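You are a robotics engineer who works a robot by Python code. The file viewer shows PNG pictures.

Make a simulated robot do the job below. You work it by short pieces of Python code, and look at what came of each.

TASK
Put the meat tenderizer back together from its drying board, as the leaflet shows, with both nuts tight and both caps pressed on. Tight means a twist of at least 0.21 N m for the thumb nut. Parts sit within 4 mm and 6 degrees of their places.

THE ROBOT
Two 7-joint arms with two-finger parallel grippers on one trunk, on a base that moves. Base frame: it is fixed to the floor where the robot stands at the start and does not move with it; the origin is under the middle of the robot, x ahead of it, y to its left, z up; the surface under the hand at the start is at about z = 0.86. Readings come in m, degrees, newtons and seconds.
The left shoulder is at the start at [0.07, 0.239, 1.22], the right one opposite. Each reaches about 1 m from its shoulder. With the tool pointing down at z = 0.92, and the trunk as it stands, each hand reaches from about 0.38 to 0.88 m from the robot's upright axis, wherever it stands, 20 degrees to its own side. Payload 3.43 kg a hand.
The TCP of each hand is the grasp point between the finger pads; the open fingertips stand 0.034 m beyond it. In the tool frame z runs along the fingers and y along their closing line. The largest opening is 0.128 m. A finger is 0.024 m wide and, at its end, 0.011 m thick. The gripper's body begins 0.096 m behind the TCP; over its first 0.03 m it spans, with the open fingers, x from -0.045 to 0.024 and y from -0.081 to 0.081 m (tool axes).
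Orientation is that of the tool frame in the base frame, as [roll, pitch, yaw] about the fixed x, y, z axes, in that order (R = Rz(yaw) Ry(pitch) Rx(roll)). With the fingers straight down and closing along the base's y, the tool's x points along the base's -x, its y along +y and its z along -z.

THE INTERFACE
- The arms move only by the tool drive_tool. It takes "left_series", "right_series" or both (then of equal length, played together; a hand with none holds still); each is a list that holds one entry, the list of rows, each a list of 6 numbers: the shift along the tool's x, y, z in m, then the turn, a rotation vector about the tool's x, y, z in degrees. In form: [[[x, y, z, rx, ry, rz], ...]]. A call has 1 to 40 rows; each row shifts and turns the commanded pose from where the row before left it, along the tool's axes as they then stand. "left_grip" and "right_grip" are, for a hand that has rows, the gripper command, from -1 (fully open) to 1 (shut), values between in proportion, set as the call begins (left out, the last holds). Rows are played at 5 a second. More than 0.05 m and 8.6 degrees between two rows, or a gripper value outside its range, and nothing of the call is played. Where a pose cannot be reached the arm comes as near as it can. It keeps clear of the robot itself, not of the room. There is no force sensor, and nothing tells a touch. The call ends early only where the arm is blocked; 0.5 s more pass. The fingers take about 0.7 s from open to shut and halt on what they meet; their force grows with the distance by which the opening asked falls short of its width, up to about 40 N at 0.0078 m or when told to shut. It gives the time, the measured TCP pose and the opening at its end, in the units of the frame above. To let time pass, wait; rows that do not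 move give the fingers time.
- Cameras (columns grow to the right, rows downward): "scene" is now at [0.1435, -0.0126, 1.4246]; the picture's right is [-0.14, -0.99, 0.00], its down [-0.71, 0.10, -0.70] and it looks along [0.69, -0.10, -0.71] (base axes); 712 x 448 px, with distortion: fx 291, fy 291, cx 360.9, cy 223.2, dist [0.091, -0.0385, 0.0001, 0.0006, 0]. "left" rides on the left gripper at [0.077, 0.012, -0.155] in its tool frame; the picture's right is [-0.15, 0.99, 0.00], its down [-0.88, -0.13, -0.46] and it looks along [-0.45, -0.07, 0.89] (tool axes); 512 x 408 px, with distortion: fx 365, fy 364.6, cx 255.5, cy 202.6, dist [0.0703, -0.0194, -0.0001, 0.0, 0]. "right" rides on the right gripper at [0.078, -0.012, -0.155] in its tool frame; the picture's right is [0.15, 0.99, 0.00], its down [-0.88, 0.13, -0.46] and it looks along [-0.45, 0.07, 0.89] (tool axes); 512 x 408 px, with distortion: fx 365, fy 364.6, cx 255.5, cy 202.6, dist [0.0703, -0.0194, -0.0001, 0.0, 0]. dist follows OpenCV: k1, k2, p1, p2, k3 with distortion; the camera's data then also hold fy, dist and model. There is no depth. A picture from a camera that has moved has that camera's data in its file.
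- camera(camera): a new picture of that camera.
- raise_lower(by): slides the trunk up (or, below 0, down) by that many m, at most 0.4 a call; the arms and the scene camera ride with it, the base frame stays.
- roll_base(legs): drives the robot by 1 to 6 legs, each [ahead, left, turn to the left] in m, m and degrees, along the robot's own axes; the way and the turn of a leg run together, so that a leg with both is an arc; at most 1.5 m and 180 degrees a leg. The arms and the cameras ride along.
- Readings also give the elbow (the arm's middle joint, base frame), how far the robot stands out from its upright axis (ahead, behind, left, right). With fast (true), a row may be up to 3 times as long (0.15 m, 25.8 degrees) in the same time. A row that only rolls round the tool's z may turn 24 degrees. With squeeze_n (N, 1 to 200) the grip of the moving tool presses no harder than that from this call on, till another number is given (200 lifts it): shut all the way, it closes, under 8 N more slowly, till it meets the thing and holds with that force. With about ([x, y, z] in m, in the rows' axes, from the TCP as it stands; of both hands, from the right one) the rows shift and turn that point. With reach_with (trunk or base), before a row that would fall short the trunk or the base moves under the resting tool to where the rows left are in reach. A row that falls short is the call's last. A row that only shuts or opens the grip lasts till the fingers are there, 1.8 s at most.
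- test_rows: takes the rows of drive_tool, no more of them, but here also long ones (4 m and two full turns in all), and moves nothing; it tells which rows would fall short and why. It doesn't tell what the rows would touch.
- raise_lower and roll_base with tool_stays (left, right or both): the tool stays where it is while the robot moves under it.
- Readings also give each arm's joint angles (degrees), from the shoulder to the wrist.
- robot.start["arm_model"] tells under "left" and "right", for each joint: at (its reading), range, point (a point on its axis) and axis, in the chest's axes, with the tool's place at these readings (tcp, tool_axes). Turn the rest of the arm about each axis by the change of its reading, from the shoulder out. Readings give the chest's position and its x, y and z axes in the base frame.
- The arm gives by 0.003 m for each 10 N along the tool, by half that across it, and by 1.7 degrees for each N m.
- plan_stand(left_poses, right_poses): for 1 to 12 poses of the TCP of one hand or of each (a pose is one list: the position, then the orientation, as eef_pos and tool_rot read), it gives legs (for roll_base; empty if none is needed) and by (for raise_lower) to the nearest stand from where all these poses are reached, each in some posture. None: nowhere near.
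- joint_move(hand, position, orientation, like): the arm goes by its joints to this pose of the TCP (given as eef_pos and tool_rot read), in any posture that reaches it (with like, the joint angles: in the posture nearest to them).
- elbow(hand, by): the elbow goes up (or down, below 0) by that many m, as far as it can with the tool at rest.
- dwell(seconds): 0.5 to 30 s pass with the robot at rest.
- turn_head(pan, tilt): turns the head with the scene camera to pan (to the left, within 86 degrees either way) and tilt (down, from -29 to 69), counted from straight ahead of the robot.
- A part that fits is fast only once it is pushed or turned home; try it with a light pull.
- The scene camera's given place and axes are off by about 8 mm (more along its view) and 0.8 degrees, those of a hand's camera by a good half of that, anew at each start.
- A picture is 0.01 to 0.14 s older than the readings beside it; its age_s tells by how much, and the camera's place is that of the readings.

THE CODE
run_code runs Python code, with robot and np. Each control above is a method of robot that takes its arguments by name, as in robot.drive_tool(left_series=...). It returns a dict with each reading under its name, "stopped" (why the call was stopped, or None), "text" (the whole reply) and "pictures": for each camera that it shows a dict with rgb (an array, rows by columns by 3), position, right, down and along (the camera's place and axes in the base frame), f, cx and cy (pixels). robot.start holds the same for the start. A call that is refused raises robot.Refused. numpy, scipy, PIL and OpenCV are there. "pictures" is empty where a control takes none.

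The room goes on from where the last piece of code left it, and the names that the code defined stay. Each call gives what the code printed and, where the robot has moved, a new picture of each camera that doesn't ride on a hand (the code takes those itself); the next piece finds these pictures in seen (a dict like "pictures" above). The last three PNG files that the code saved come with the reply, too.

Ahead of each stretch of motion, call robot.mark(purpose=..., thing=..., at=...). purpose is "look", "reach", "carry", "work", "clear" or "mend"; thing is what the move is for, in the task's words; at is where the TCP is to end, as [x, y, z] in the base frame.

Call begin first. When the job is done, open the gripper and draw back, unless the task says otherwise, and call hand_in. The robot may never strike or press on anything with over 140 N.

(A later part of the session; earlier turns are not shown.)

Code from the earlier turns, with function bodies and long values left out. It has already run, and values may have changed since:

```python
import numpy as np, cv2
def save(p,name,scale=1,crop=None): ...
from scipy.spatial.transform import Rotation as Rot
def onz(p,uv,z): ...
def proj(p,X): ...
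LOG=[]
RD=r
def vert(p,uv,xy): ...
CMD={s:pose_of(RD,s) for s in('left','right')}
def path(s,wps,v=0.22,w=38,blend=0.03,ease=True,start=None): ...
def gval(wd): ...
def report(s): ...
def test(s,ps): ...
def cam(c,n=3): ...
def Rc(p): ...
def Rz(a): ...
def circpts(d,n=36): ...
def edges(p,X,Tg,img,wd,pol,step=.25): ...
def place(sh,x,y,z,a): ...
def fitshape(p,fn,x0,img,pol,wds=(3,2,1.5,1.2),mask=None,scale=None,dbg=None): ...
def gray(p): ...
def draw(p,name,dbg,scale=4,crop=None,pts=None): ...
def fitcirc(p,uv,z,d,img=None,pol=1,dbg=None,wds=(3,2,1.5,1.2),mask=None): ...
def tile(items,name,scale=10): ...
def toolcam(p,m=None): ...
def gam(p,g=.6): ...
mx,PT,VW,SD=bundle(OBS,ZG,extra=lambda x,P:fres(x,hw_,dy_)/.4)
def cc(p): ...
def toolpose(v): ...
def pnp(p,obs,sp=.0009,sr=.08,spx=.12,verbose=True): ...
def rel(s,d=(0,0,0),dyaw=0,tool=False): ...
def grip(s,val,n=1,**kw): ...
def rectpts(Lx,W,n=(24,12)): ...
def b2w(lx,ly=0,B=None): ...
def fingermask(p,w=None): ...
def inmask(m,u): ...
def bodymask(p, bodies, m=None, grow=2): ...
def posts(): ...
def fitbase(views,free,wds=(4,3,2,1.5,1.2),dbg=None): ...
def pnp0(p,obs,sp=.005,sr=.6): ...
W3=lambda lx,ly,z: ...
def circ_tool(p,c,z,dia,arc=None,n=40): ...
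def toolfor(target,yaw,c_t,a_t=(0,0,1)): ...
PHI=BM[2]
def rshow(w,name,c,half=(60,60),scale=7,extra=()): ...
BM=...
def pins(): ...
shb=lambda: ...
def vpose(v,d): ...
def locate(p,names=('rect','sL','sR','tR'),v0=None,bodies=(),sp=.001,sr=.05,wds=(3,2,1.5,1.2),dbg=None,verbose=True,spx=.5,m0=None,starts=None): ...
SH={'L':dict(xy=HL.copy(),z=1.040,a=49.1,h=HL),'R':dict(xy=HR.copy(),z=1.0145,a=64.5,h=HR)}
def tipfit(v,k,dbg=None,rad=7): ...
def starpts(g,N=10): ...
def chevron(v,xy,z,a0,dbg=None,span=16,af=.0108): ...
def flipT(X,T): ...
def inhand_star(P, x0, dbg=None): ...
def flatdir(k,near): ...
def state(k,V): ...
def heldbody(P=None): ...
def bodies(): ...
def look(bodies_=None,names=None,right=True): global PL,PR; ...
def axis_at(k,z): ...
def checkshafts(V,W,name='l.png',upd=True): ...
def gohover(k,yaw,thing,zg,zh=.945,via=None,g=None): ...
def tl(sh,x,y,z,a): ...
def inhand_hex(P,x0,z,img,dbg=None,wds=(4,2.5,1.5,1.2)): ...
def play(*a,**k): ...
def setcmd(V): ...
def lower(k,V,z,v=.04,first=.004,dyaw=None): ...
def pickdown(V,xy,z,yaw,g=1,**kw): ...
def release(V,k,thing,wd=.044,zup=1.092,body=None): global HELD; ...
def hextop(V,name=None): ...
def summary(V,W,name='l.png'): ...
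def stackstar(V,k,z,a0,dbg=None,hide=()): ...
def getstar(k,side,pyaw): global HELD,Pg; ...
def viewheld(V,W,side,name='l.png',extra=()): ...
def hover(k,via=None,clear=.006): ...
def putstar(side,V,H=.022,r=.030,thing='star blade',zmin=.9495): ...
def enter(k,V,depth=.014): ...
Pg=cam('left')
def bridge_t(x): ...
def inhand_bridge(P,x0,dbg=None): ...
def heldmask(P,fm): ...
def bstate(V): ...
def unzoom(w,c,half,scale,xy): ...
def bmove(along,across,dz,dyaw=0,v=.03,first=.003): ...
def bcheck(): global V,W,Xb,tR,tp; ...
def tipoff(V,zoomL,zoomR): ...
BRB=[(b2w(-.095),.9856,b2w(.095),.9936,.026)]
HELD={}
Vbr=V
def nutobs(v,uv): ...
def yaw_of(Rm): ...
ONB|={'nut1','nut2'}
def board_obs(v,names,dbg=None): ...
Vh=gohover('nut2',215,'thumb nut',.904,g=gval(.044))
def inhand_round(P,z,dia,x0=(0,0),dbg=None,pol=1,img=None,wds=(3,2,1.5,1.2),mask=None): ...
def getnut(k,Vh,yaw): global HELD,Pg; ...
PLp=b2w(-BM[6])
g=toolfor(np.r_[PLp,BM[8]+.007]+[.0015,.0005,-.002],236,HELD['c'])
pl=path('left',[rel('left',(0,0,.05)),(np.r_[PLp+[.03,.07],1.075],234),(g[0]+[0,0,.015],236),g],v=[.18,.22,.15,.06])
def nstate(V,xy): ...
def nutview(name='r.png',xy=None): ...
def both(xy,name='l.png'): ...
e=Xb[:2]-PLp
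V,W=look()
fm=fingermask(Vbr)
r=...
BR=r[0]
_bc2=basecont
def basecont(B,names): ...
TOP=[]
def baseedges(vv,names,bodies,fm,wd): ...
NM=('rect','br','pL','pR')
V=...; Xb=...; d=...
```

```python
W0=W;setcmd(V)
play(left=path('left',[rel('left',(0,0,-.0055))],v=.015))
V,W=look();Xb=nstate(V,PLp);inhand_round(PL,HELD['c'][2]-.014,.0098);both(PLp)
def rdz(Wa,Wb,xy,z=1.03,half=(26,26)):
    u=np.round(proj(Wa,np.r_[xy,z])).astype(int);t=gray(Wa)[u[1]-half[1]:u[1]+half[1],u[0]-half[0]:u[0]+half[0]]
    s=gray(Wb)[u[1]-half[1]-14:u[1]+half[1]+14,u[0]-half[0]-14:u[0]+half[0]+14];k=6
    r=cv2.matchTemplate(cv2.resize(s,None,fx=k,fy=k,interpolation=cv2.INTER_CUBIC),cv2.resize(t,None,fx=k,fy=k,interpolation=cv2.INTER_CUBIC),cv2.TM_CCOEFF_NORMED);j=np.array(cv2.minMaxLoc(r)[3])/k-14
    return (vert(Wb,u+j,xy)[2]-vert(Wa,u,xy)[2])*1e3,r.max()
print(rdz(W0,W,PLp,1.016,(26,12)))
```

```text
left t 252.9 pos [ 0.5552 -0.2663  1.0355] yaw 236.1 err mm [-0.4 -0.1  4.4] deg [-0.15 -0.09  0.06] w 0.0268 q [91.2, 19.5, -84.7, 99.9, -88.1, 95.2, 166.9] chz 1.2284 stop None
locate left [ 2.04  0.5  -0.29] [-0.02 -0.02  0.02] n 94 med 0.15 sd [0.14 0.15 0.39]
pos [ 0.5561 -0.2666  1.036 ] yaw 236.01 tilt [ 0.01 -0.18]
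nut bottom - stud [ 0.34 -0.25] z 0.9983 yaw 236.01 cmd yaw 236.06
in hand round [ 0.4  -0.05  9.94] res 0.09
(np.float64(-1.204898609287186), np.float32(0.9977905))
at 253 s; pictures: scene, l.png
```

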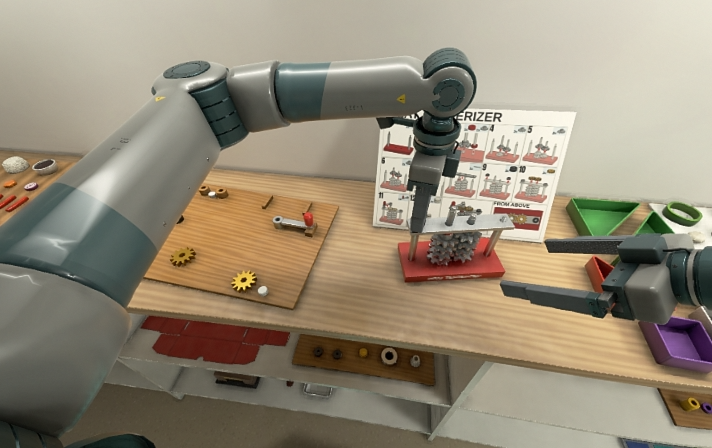

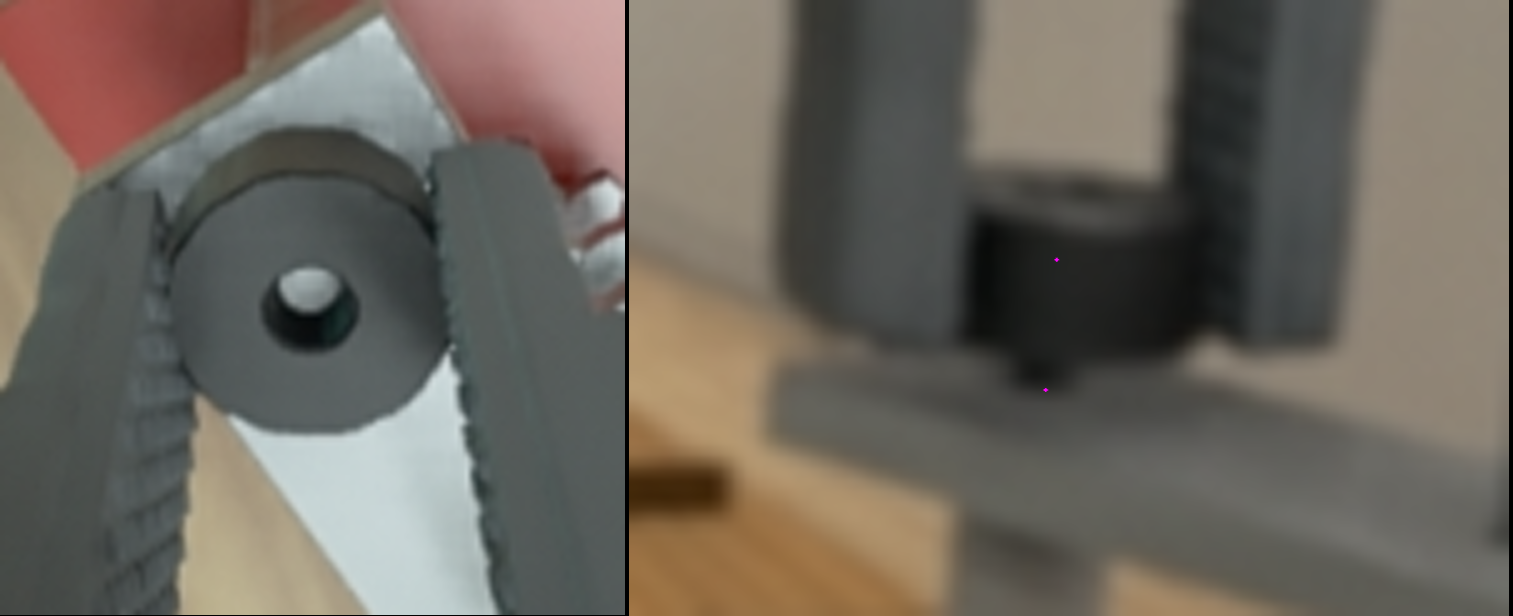

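```python
NOSYNC=True
def turn(deg,dz=0,dxy=(0,0),w=41):
    p,Rm=CMD['left'];c=HELD['c']*[1,1,0];a=p+Rm@c;n=max(2,int(np.ceil(abs(deg)/20)));wp=[]
    for i in range(1,n+1):
        f=i/n;Q=Rz(-deg*f)@Rm;wp.append((a+np.r_[np.array(dxy)*min(1,3*f),dz*f]-Q@c,Q))
    play(left=path('left',wp,w=w))
def basepose(W):
    # base turn seen by the right camera, from the robot's own reading of that camera
    return Rot.from_matrix(Rc(W)@Rc(PR).T).as_rotvec(degrees=True).round(2),((W['position']-PR['position'])*1e3).round(1)
def nutcheck(xy):
    global V,W,Xb
    V,W=look();Xb=nstate(V,xy);raw=toolpose(cc(PL))
    print('cmd z - actual mm %.1f'%((CMD['left'][0][2]-toolpose(V)[0][2])*1e3),'wrist lag deg %.2f'%(yaw_of(raw[1])-yaw_of(CMD['left'][1])),'base turn deg %.2f'%(yaw_of(raw[1])-yaw_of(toolpose(V)[1])),basepose(W));both(xy)
print(basepose(W));W1=W
turn(180,dz=.001)
nutcheck(PLp)
```

```text
(array([-0.18, -0.01,  0.06]), array([ 9. ,  6.5, -7.2]))
left t 258.2 pos [ 0.5565 -0.2628  1.0337] yaw 56.4 err mm [0.5 2.7 1.6] deg [-0.22 -0.07  0.34] w 0.0268 q [89.8, 19.6, -82.8, 100.2, -89.3, 96.9, -12.8] chz 1.2283 stop None
locate left [0.34 0.58 1.08] [-0.01  0.03 -0.  ] n 73 med 0.14 sd [0.09 0.09 0.33]
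pos [ 0.5563 -0.2649  1.0349] yaw 56.31 tilt [ 0.19 -0.1 ]
nut bottom - stud [0.26 0.72] z 0.9972 yaw 56.31 cmd yaw 56.06
cmd z - actual mm -2.8 wrist lag deg 0.26 base turn deg 0.00 (array([-0.2 , -0.03,  0.05]), array([ 8.9,  6.7, -7.1]))
at 258 s; pictures: scene, l.png
```

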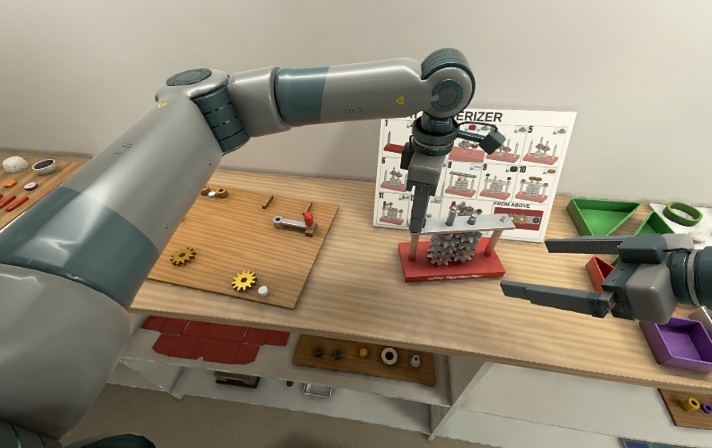

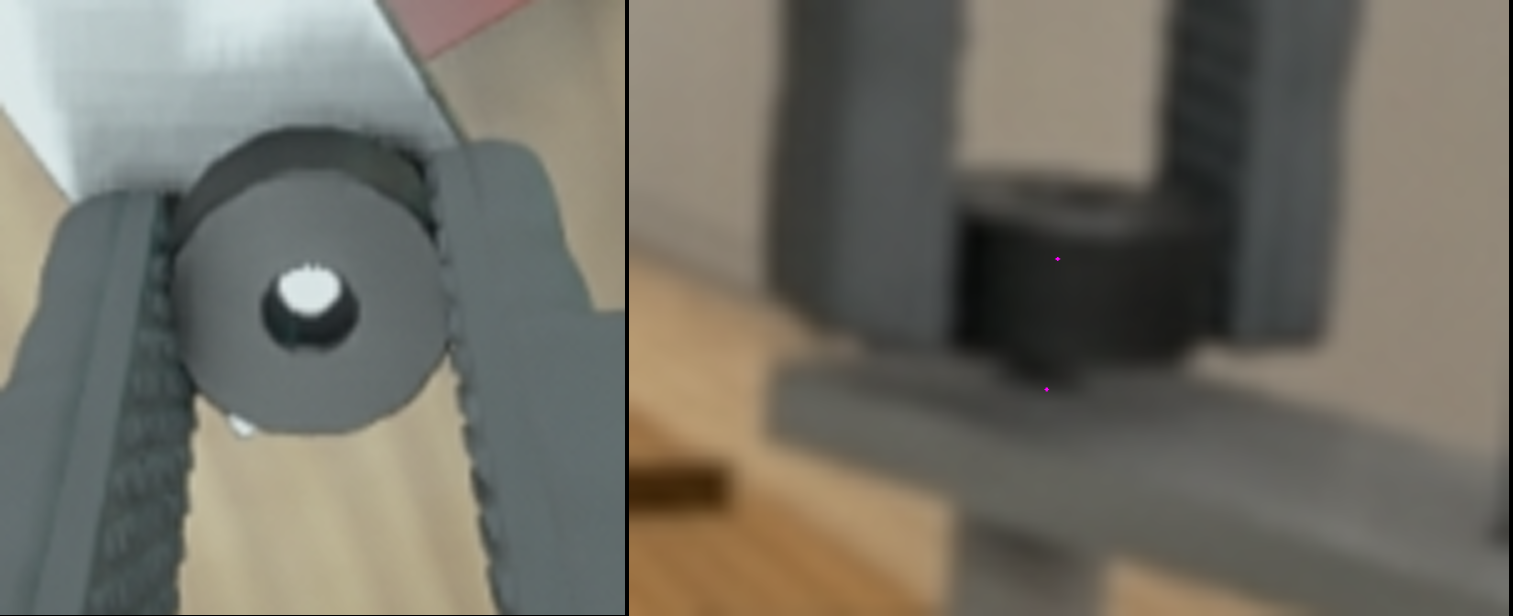

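```python
def nutz(W,xy,z0=1.011,dbg=None):
    # back rim of the nut's top against the background, right camera
    az=np.arctan2(*(xy-W['position'][:2])[::-1]);r=fitshape(W,lambda x:circ_tool(W,xy,x[0],.030,(az-.35,az+.35),12),[z0],gray(W),1,wds=(3,2,1.5),scale=1e-3,dbg=dbg);return round(r[0][0]*1e3,2),round(r[1],2)
print([nutz(w,PLp) for w in(W0,W1,W)])
def roll(deg,dz=0,rate=18,about=None):
    # pure roll rows (clockwise seen from above for deg>0) about the nut's axis
    global RD
    p,Rm=CMD['left'];c=(HELD['c']*[1,1,0]) if about is None else np.array(about,float);n=max(2,int(np.ceil(abs(deg)/rate))+1)
    wts=np.ones(n);wts[0]=wts[-1]=.5;wts/=wts.sum()
    rows=[[0,0,0,0,0,float(deg*w)] for w in wts]
    RD=robot.drive_tool(left_series=[rows],about=[float(x) for x in c])
    Q=Rm@Rz(deg);CMD['left']=(p+Rm@c-Q@c,Q)
    if RD['stopped']: print('STOPPED',RD['text'])
    report('left')
print(RD['text'].split('left joints allow')[1].split('\n')[0])
roll(150)
nutcheck(PLp);print(nutz(W,PLp))
```

```text
[(np.float64(1013.8), 0.05), (np.float64(1012.59), 0.04), (np.float64(1012.03), 0.1)]
 a turn about the tool's z of: [150.0, -180.0]
left t 260.7 pos [ 0.5571 -0.2652  1.0339] yaw -93.8 err mm [1.3 1.1 1.8] deg [-0.32  0.06  0.14] w 0.0267 q [89.1, 19.4, -82.0, 100.1, -89.8, 97.3, -163.0] chz 1.2283 stop None
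locate left [ 1.11 -1.01 -0.63] [-0.06 -0.05 -0.04] n 95 med 0.44 sd [0.12 0.16 0.29]
pos [ 0.5559 -0.2667  1.0334] yaw -93.86 tilt [ 0.04 -0.38]
nut bottom - stud [-0.06 -0.47] z 0.9957 yaw -93.86 cmd yaw -93.94
cmd z - actual mm -1.3 wrist lag deg 0.12 base turn deg 0.04 (array([-0.2 , -0.04,  0.05]), array([ 8.7,  6.6, -7.1]))
Traceback (most recent call last):
  File "code77", line 18, in <module>
    nutcheck(PLp);print(nutz(W,PLp))
                        ~~~~^^^^^^^
  File "code77", line 4, in nutz
    az=np.arctan2(*(xy-W['position'][:2])[::-1]);r=fitshape(W,lambda x:circ_tool(W,xy,x[0],.030,(az-.35,az+.35),12),[z0],gray(W),1,wds=(3,2,1.5),scale=1e-3,dbg=dbg);return round(r[0][0]*1e3,2),round(r[1],2)
                                                                                                                                                                                  ~^^^
TypeError: 'NoneType' object is not subscriptable
at 261 s; pictures: scene, l.png
```

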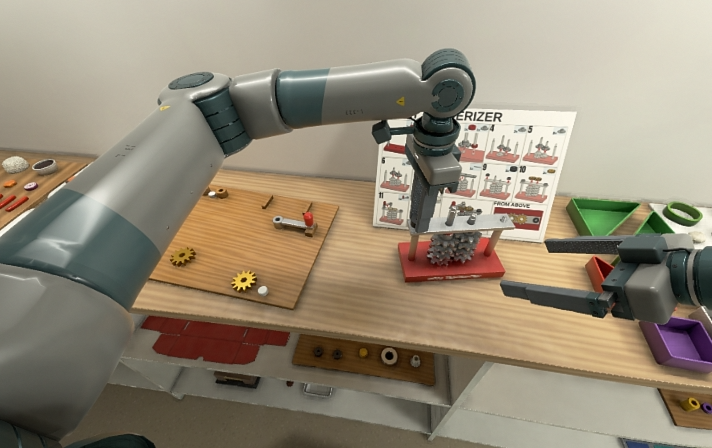

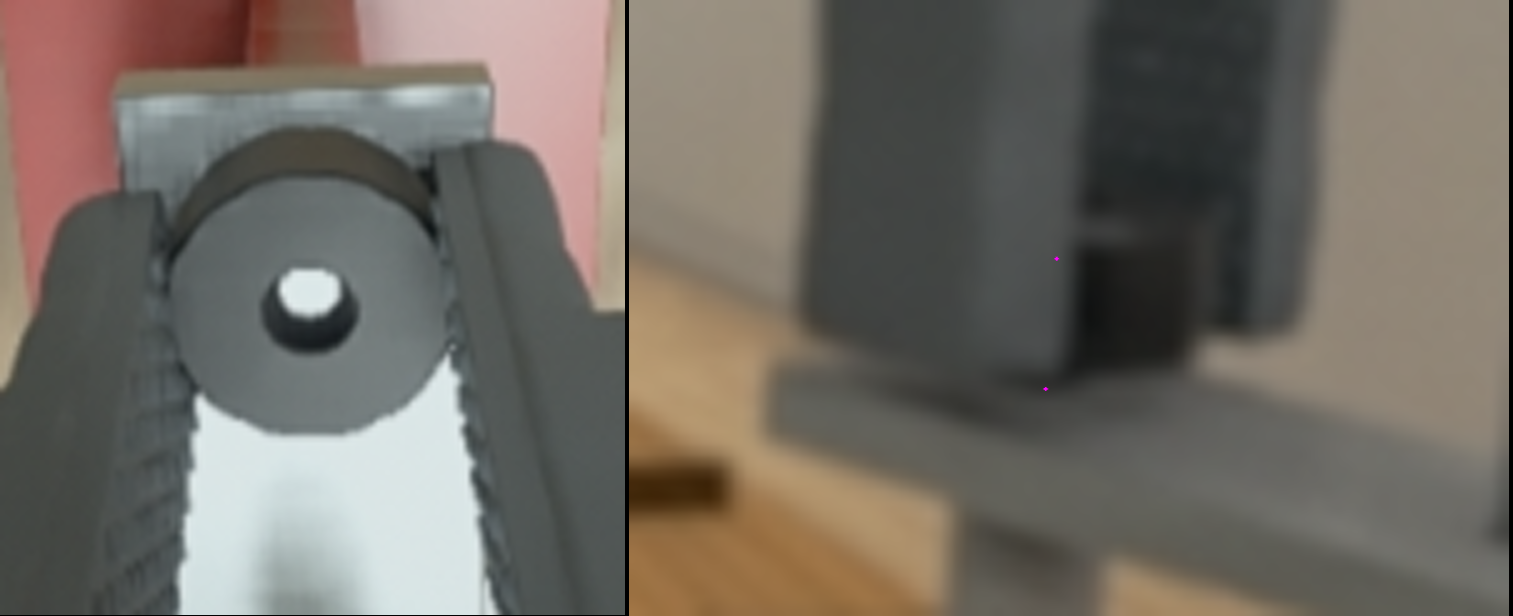

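```python
def rewind(deg,wd=.042):
    grip('left',gval(wd),1,quiet=True);roll(-deg,rate=22)
rewind(328)
V,W=look();nstate(V,PLp);print(nutz(W,PLp));tp,tR=toolpose(V);e=PLp-tp[:2];print('off',e*1e3)
x=inhand_round(PL,tp[2]-nutz(W,PLp)[0]/1e3,.0098);both(PLp)
```

```text
left t 265.0 pos [ 0.5549 -0.2647  1.0311] yaw 234.1 err mm [-0.7  1.5 -1. ] deg [ 0.28 -0.05  0.04] w 0.0417 q [90.6, 19.4, -84.7, 100.1, -88.7, 95.4, 165.0] chz 1.2309 stop None
locate left [ 1.69 -0.47  0.65] [-0.02 -0.03  0.01] n 71 med 0.16 sd [0.14 0.15 0.39]
pos [ 0.5558 -0.2655  1.0319] yaw 234.06 tilt [0.13 0.23]
nut bottom - stud [0.19 1.07] z 0.9943 yaw 234.06 cmd yaw 234.06
(np.float64(1011.51), 0.02)
off [ 0.1047 -0.5647]
in hand round [-0.5   0.65  9.78] res 0.09
at 265 s; pictures: scene, l.png
```

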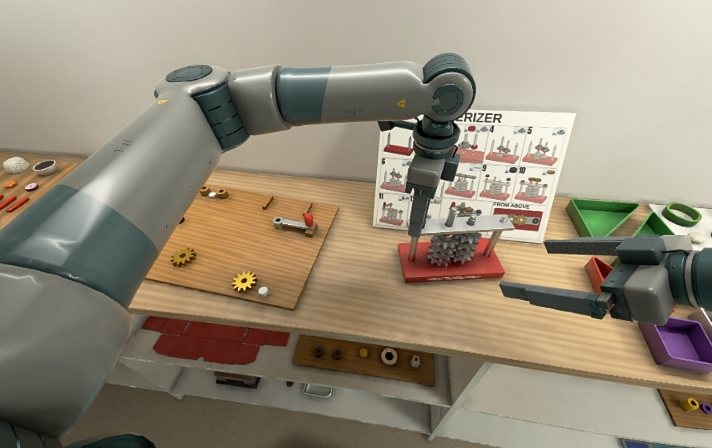

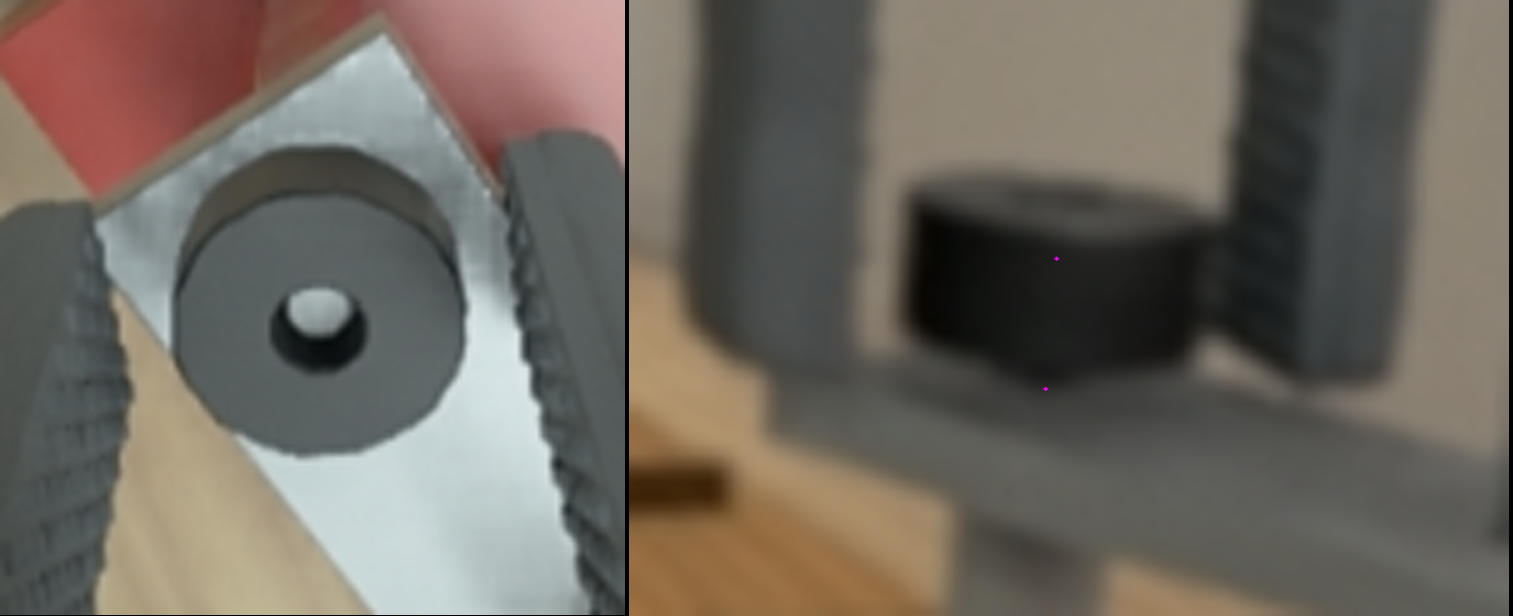

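```python
robot.mark(purpose='work',thing='thumb nut',at=[float(PLp[0]),float(PLp[1]),1.031])
def regrip(x,sq=12,dz=0):
    # shift so that the nut is on the tool's axis while the fingers close
    p,Rm=CMD['left'];q=(p+Rm@[x[0],x[1],0]+[0,0,dz],Rm);HELD['c'][:2]=0
    play(left=[q]*5,lg=1,squeeze_n=sq)
regrip(x,12,.0003)
Pa=cam('left');roll(328,rate=20)
nutcheck(PLp);tile([(gam(Pa),[],(215,135,300,225)),(gam(PL),[],(215,135,300,225))],'s.png',8)
```

```text
left t 266.9 pos [ 0.5558 -0.2657  1.0316] yaw 234.0 err mm [-0.   1.3 -0.8] deg [ 0.16 -0.21 -0.06] w 0.029 q [90.6, 19.3, -84.8, 100.1, -88.9, 95.4, 165.0] chz 1.2309 stop None
left t 271.0 pos [ 0.5563 -0.2627  1.0305] yaw -94.1 err mm [ 0.5  4.3 -1.9] deg [ 0.36 -0.18 -0.16] w 0.0273 q [89.2, 19.3, -83.3, 100.1, -89.8, 96.9, -163.1] chz 1.2321 stop None
locate left [ 1.84 -1.05  0.54] [-0.01 -0.05 -0.03] n 82 med 0.26 sd [0.11 0.17 0.24]
pos [ 0.5563 -0.264   1.0308] yaw -94.11 tilt [0.24 0.41]
nut bottom - stud [0.51 2.37] z 0.9932 yaw -94.11 cmd yaw -93.94
cmd z - actual mm 1.6 wrist lag deg -0.14 base turn deg 0.03 (array([-0.2 , -0.01,  0.06]), array([ 8.7,  6. , -5.9]))
at 271 s; pictures: scene, l.png, s.png
```

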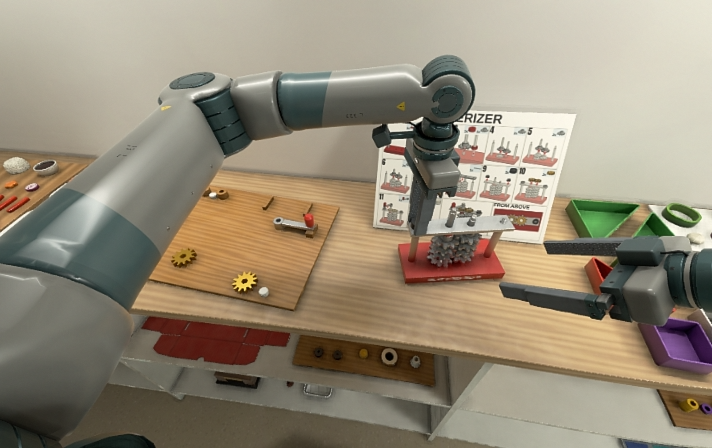

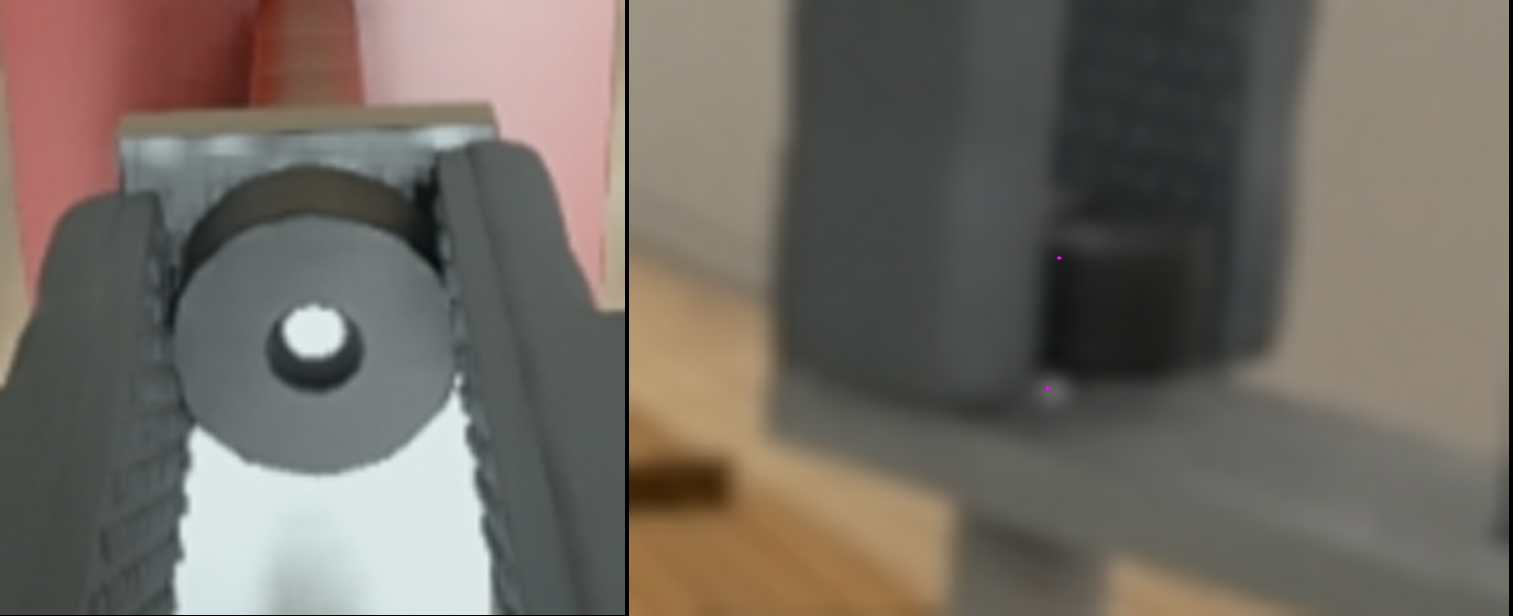

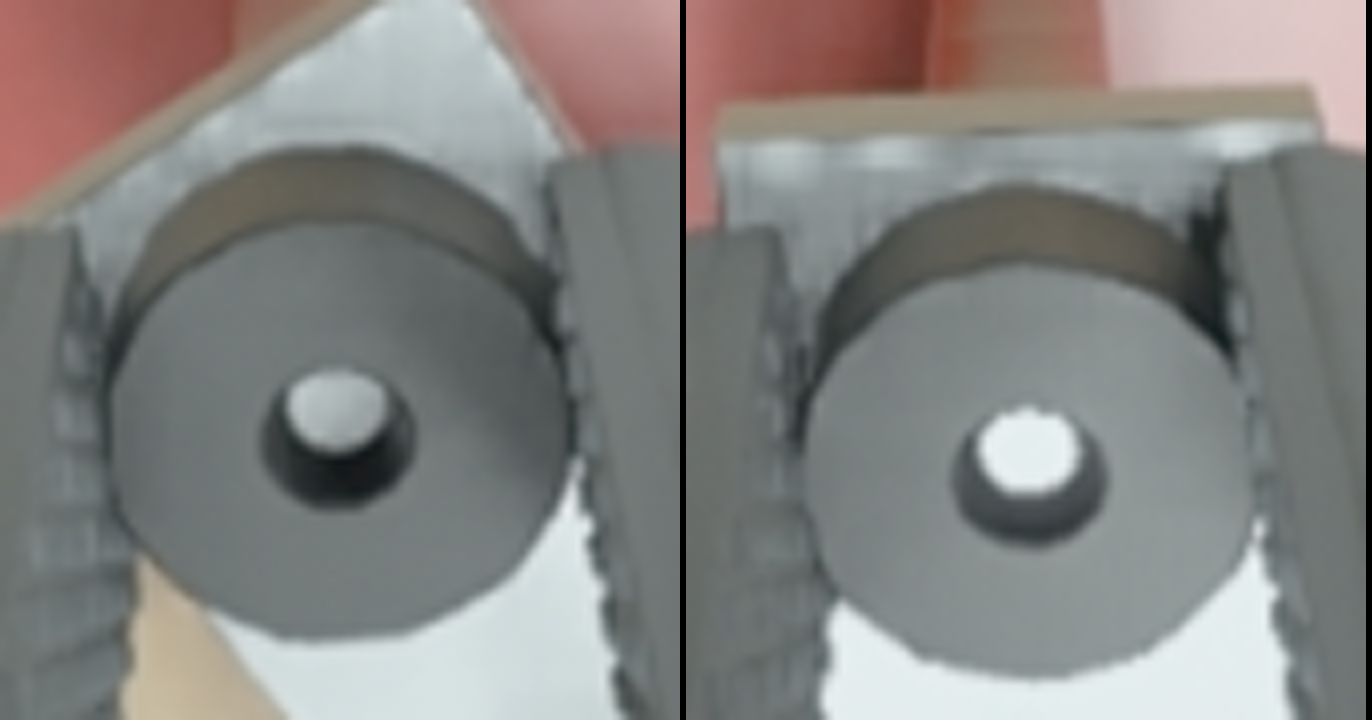

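```python
print(RD['text'])
rewind(328)
V,W=look();nstate(V,PLp);print(nutz(W,PLp));tp,tR=toolpose(V)
x=inhand_round(PL,tp[2]-nutz(W,PLp)[0]/1e3,.0098);both(PLp)
def rimr(v,xy,z):
    a=np.radians(np.arange(0,360,2.));X,T=circ_tool(v,xy,z,.0295,None,180);e,n,b,ok=edges(v,X,T,gray(v),2,0);Q=onz(v,e,z)[:,:2]-xy;return a,np.linalg.norm(Q,axis=1),ok&(b>3)
def facets(v,xy,z):
    f=fitcirc(v,proj(v,np.r_[xy,z]),z,.0098,wds=(3,2,1.2));a,r,ok=rimr(v,f[0][:2],z);ok&=~inmask(fingermask(v),proj(v,circ_tool(v,xy,z,.0295,None,180)[0]));out=[]
    for N in(12,14,16,18,20):
        A=np.c_[np.ones(len(a)),np.cos(a),np.sin(a),np.cos(2*a),np.sin(2*a),np.cos(N*a),np.sin(N*a)];c=np.linalg.lstsq(A[ok],r[ok],rcond=None)[0]
        out.append((N,round(float(np.hypot(*c[5:])*1e3),3),round(float(np.degrees(np.arctan2(c[6],c[5]))/N%(360/N)),1)))
    return out
print(facets(V,PLp,1.011),facets(Vh,PT['nut2'][:2],.881))
rshow(W,'r.png',np.r_[PLp,1.0],(30,22),20,[(proj(W,circ_tool(W,PLp,.9939,.03,None,24)[0]),proj(W,circ_tool(W,PLp,nutz(W,PLp)[0]/1e3,.03,None,24)[0]))])
```

```text
t: 271.0
left_eef_pos: [0.5563, -0.2627, 1.0305]
left_tool_rot: [179.8, -0.4, 85.9]
left_gripper_width: 0.0273
left_joint angles: [89.2, 19.3, -83.3, 100.1, -89.8, 96.9, -163.1]
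left_elbow: [0.6398, 0.0622, 1.23]
right_eef_pos: [0.3831, -0.4069, 1.0357]
right_tool_rot: [179.7, 48.3, -155.2]
right_gripper_width: 0.1281
right_joint angles: [65.8, 69.3, -69.4, 139.4, -110.2, 48.0, -162.4]
right_elbow: [-0.065, -0.6599, 1.17]
left joints allow a turn about the tool's z of: [0.0, -330.0]
trunk travel left (down, up): [-0.711, 0.229]
robot x, y, heading: [0.0454, -0.0004, -30.1]
stands out: [0.644, 0.299, 0.415, 0.703]
chest position: [0.0487, 0.0004, 1.2321]
chest axes: [[0.8644, -0.5028, -0.0038], [0.5028, 0.8644, 0.0004], [0.0031, -0.0023, 1.0]]
head pan, tilt: [16.0, 45.1]
left t 275.7 pos [ 0.555  -0.266   1.0324] yaw 234.1 err mm [-0.8  1.  -0. ] deg [ 0.24 -0.27  0.04] w 0.0425 q [90.1, 19.2, -84.0, 100.0, -89.2, 96.1, 165.1] chz 1.2313 stop None
locate left [ 0.45 -1.01  0.62] [-0.03 -0.01  0.01] n 74 med 0.15 sd [0.13 0.15 0.39]
pos [ 0.5555 -0.2662  1.0318] yaw 234.09 tilt [0.27 0.3 ]
nut bottom - stud [-0.21  0.03] z 0.9941 yaw 234.09 cmd yaw 234.06
(np.float64(1010.26), 0.06)
in hand round [0.3  0.39 9.9 ] res 0.11
[(12, 0.159, 19.1), (14, 0.051, 7.3), (16, 0.04, 14.1), (18, 0.076, 6.8), (20, 0.011, 9.2)] [(12, 0.1, 2.7), (14, 0.064, 17.4), (16, 0.069, 12.6), (18, 0.036, 5.6), (20, 0.05, 4.5)]
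at 276 s; pictures: scene, l.png, r.png
```

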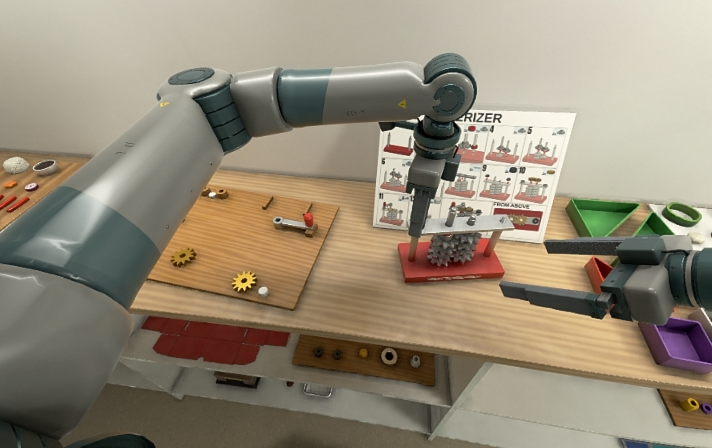

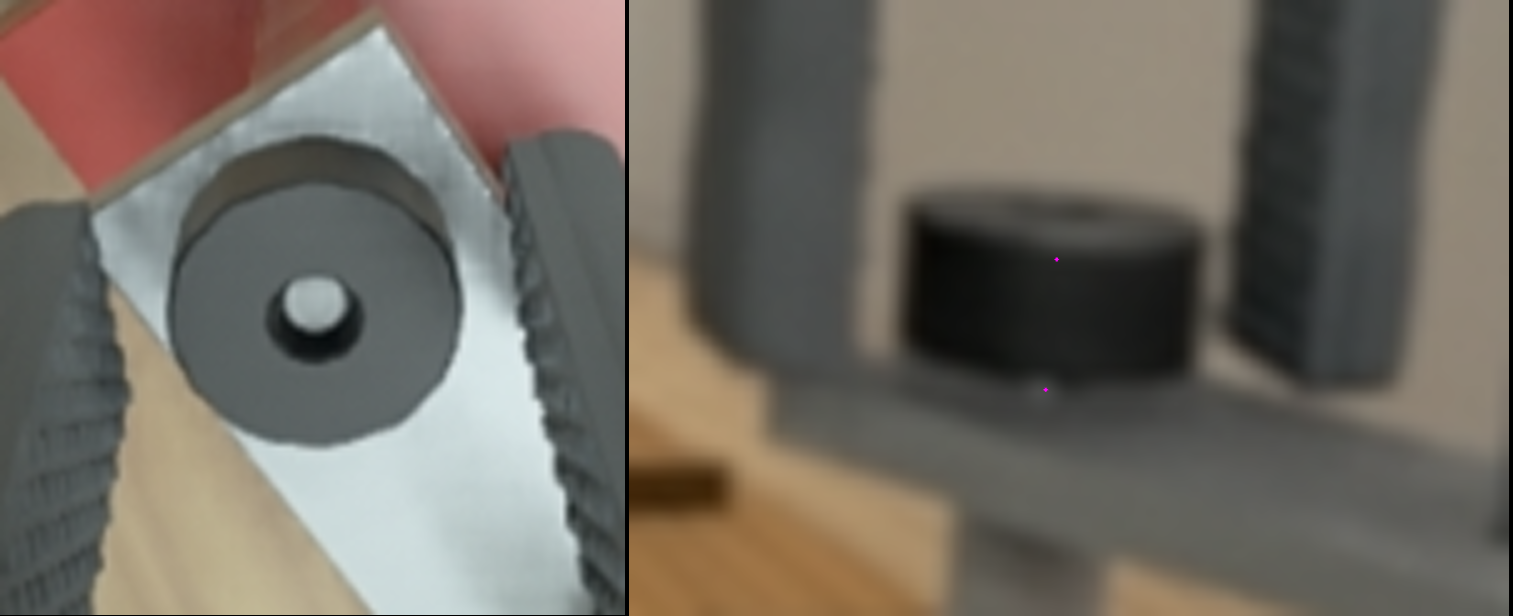

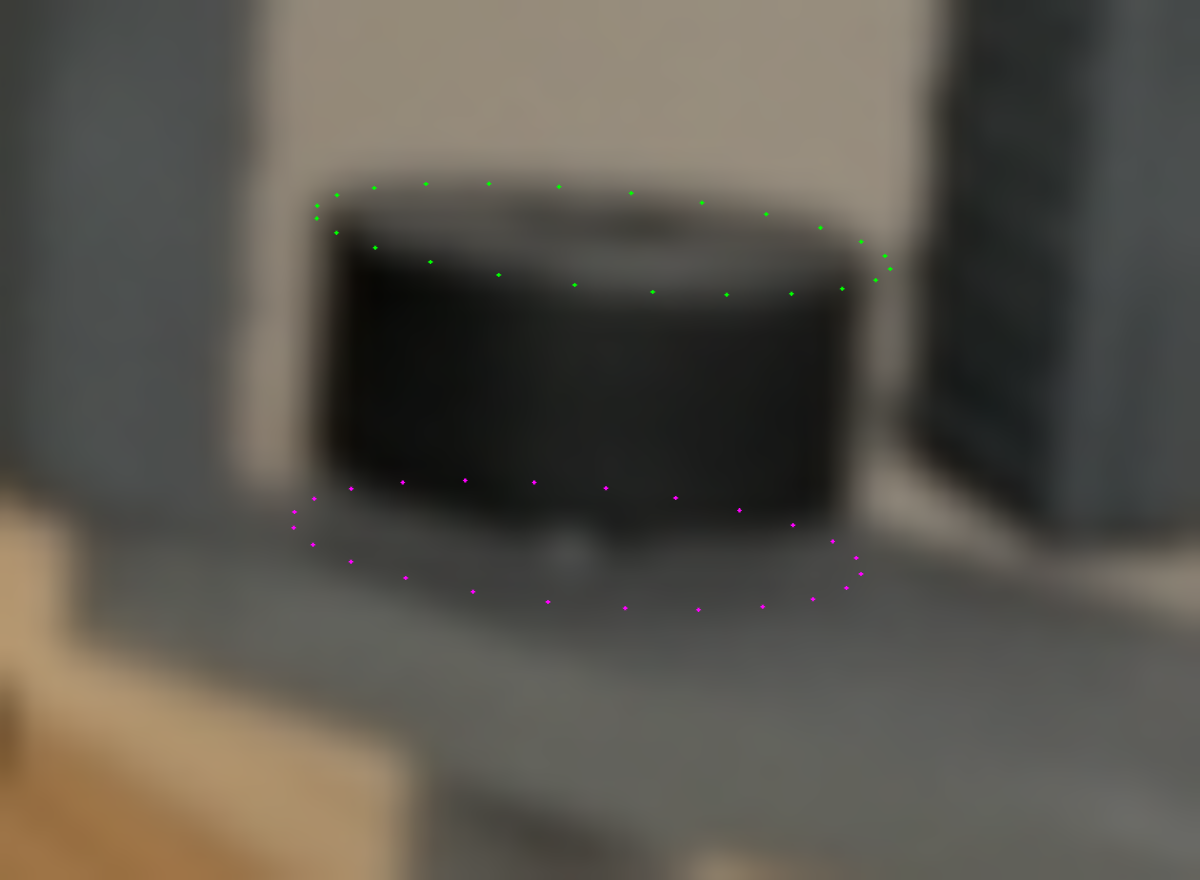

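```python
def stroke(xy,x,sq=25,deg=328,dz=0,back=True):
    global V,W
    regrip(x,sq,dz);play(left=[rel('left',(0,0,-.0007))],quiet=True);w0=RD['left_gripper_width']
    roll(deg,rate=18);nutcheck(xy);a=inhand_round(PL,toolpose(V)[0][2]-NZ[-1]/1e3+.001,.0098);both(xy,'s.png')
    if not back: return
    rewind(deg);V,W=look();tp,tR=toolpose(V);NZ.append(nutz(W,xy,NZ[-1]/1e3-.001)[0]);print('nut top',np.round(NZ,2),'tcp z',tp[2])
    x=inhand_round(PL,tp[2]-NZ[-1]/1e3,.0098);both(xy);return x
NZ=[1012.6,1011.5,1010.26]
x=stroke(PLp,x,dz=.0005)
```

```text
left t 277.5 pos [ 0.5554 -0.2648  1.0315] yaw 234.3 err mm [-0.9  2.2 -1.4] deg [ 0.28 -0.05  0.24] w 0.0287 q [90.0, 19.3, -84.0, 99.8, -89.1, 96.2, 165.0] chz 1.2313 stop None
left t 282.9 pos [ 0.5569 -0.2659  1.0306] yaw -93.9 err mm [ 0.6  1.1 -1.6] deg [0.18 0.13 0.04] w 0.0285 q [88.9, 19.2, -82.8, 100.0, -90.1, 97.0, -163.0] chz 1.2323 stop None
locate left [ 0.42 -1.4   0.38] [-0.02 -0.05 -0.03] n 91 med 0.29 sd [0.11 0.16 0.25]
pos [ 0.5562 -0.2665  1.0308] yaw -93.91 tilt [0.12 0.25]
nut bottom - stud [ 0.34 -0.25] z 0.9931 yaw -93.91 cmd yaw -93.94
cmd z - actual mm 1.5 wrist lag deg 0.06 base turn deg 0.03 (array([-0.15, -0.06, -0.07]), array([ 8.4,  6.6, -6.3]))
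in hand round [ 0.03 -0.06  9.92] res 0.07
left t 288.0 pos [ 0.5555 -0.2667  1.0309] yaw 234.2 err mm [-0.8  0.3 -1.3] deg [ 0.42 -0.03  0.14] w 0.0425 q [90.0, 19.3, -84.2, 99.8, -89.2, 96.0, 165.1] chz 1.232 stop None
locate left [-0.14  0.31  0.09] [-0.02 -0.01  0.01] n 74 med 0.16 sd [0.15 0.15 0.41]
pos [ 0.5565 -0.2665  1.0321] yaw 234.29 tilt [0.19 0.3 ]
nut top [1012.6  1011.5  1010.26 1009.09] tcp z 1.0321133275938905
in hand round [-0.19 -0.44  9.85] res 0.09
at 288 s; pictures: scene, s.png, l.png
```

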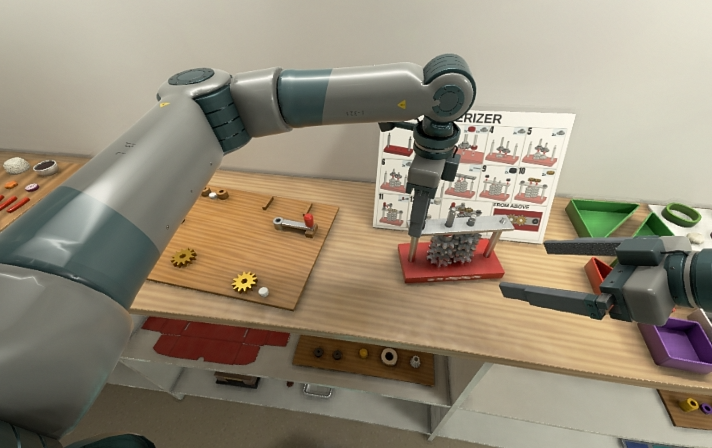

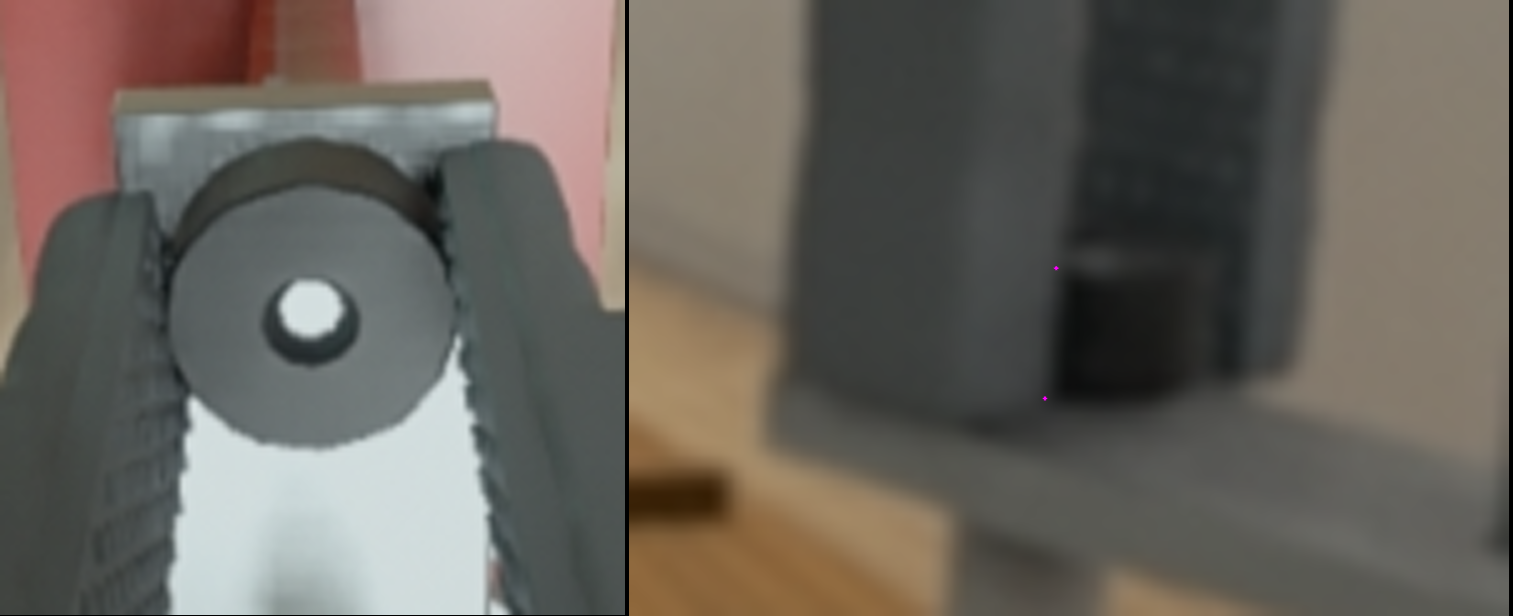

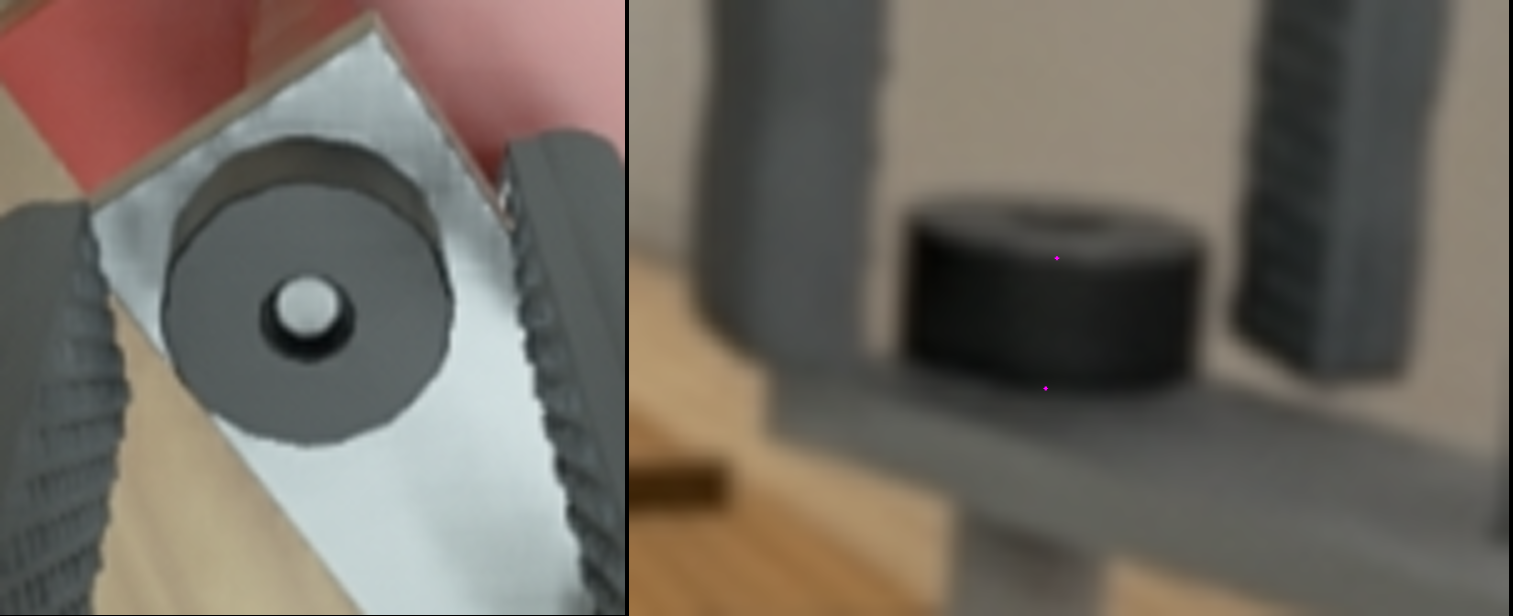

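```python
x=stroke(PLp,x,dz=0)
```

```text
left t 289.8 pos [ 0.5548 -0.2671  1.031 ] yaw 234.2 err mm [-1.1 -0.2 -1.2] deg [ 0.42 -0.03  0.14] w 0.0289 q [90.0, 19.2, -84.2, 99.8, -89.1, 96.0, 165.1] chz 1.232 stop None
left t 294.6 pos [ 0.5562 -0.265   1.0303] yaw -93.9 err mm [ 0.3  1.9 -1.2] deg [ 0.06 -0.16  0.04] w 0.029 q [88.8, 19.3, -82.7, 100.2, -90.4, 97.1, -162.8] chz 1.2319 stop None
locate left [ 1.44 -0.75  0.37] [-0.03 -0.04 -0.03] n 98 med 0.31 sd [0.11 0.16 0.26]
pos [ 0.5559 -0.2668  1.0302] yaw -93.98 tilt [0.39 0.  ]
nut bottom - stud [ 0.23 -0.68] z 0.9926 yaw -93.98 cmd yaw -93.94
cmd z - actual mm 1.3 wrist lag deg -0.00 base turn deg 0.03 (array([-0.15, -0.06, -0.08]), array([ 8.4,  6.6, -6.3]))
in hand round [0.74 0.02 9.88] res 0.12
left t 299.1 pos [ 0.556  -0.2653  1.0305] yaw 234.5 err mm [ 0.1  1.6 -1. ] deg [ 0.08 -0.16  0.44] w 0.0419 q [89.7, 19.3, -84.1, 100.1, -89.6, 95.9, 165.5] chz 1.2331 stop None
locate left [ 0.95 -0.56  1.45] [-0.01 -0.03  0.01] n 66 med 0.15 sd [0.15 0.15 0.43]
pos [ 0.5554 -0.2664  1.0318] yaw 234.45 tilt [0.27 0.05]
nut top [1012.6  1011.5  1010.26 1009.09 1008.03] tcp z 1.0317670064373146
in hand round [0.24 0.17 9.95] res 0.11
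at 299 s; pictures: scene, s.png, l.png
```

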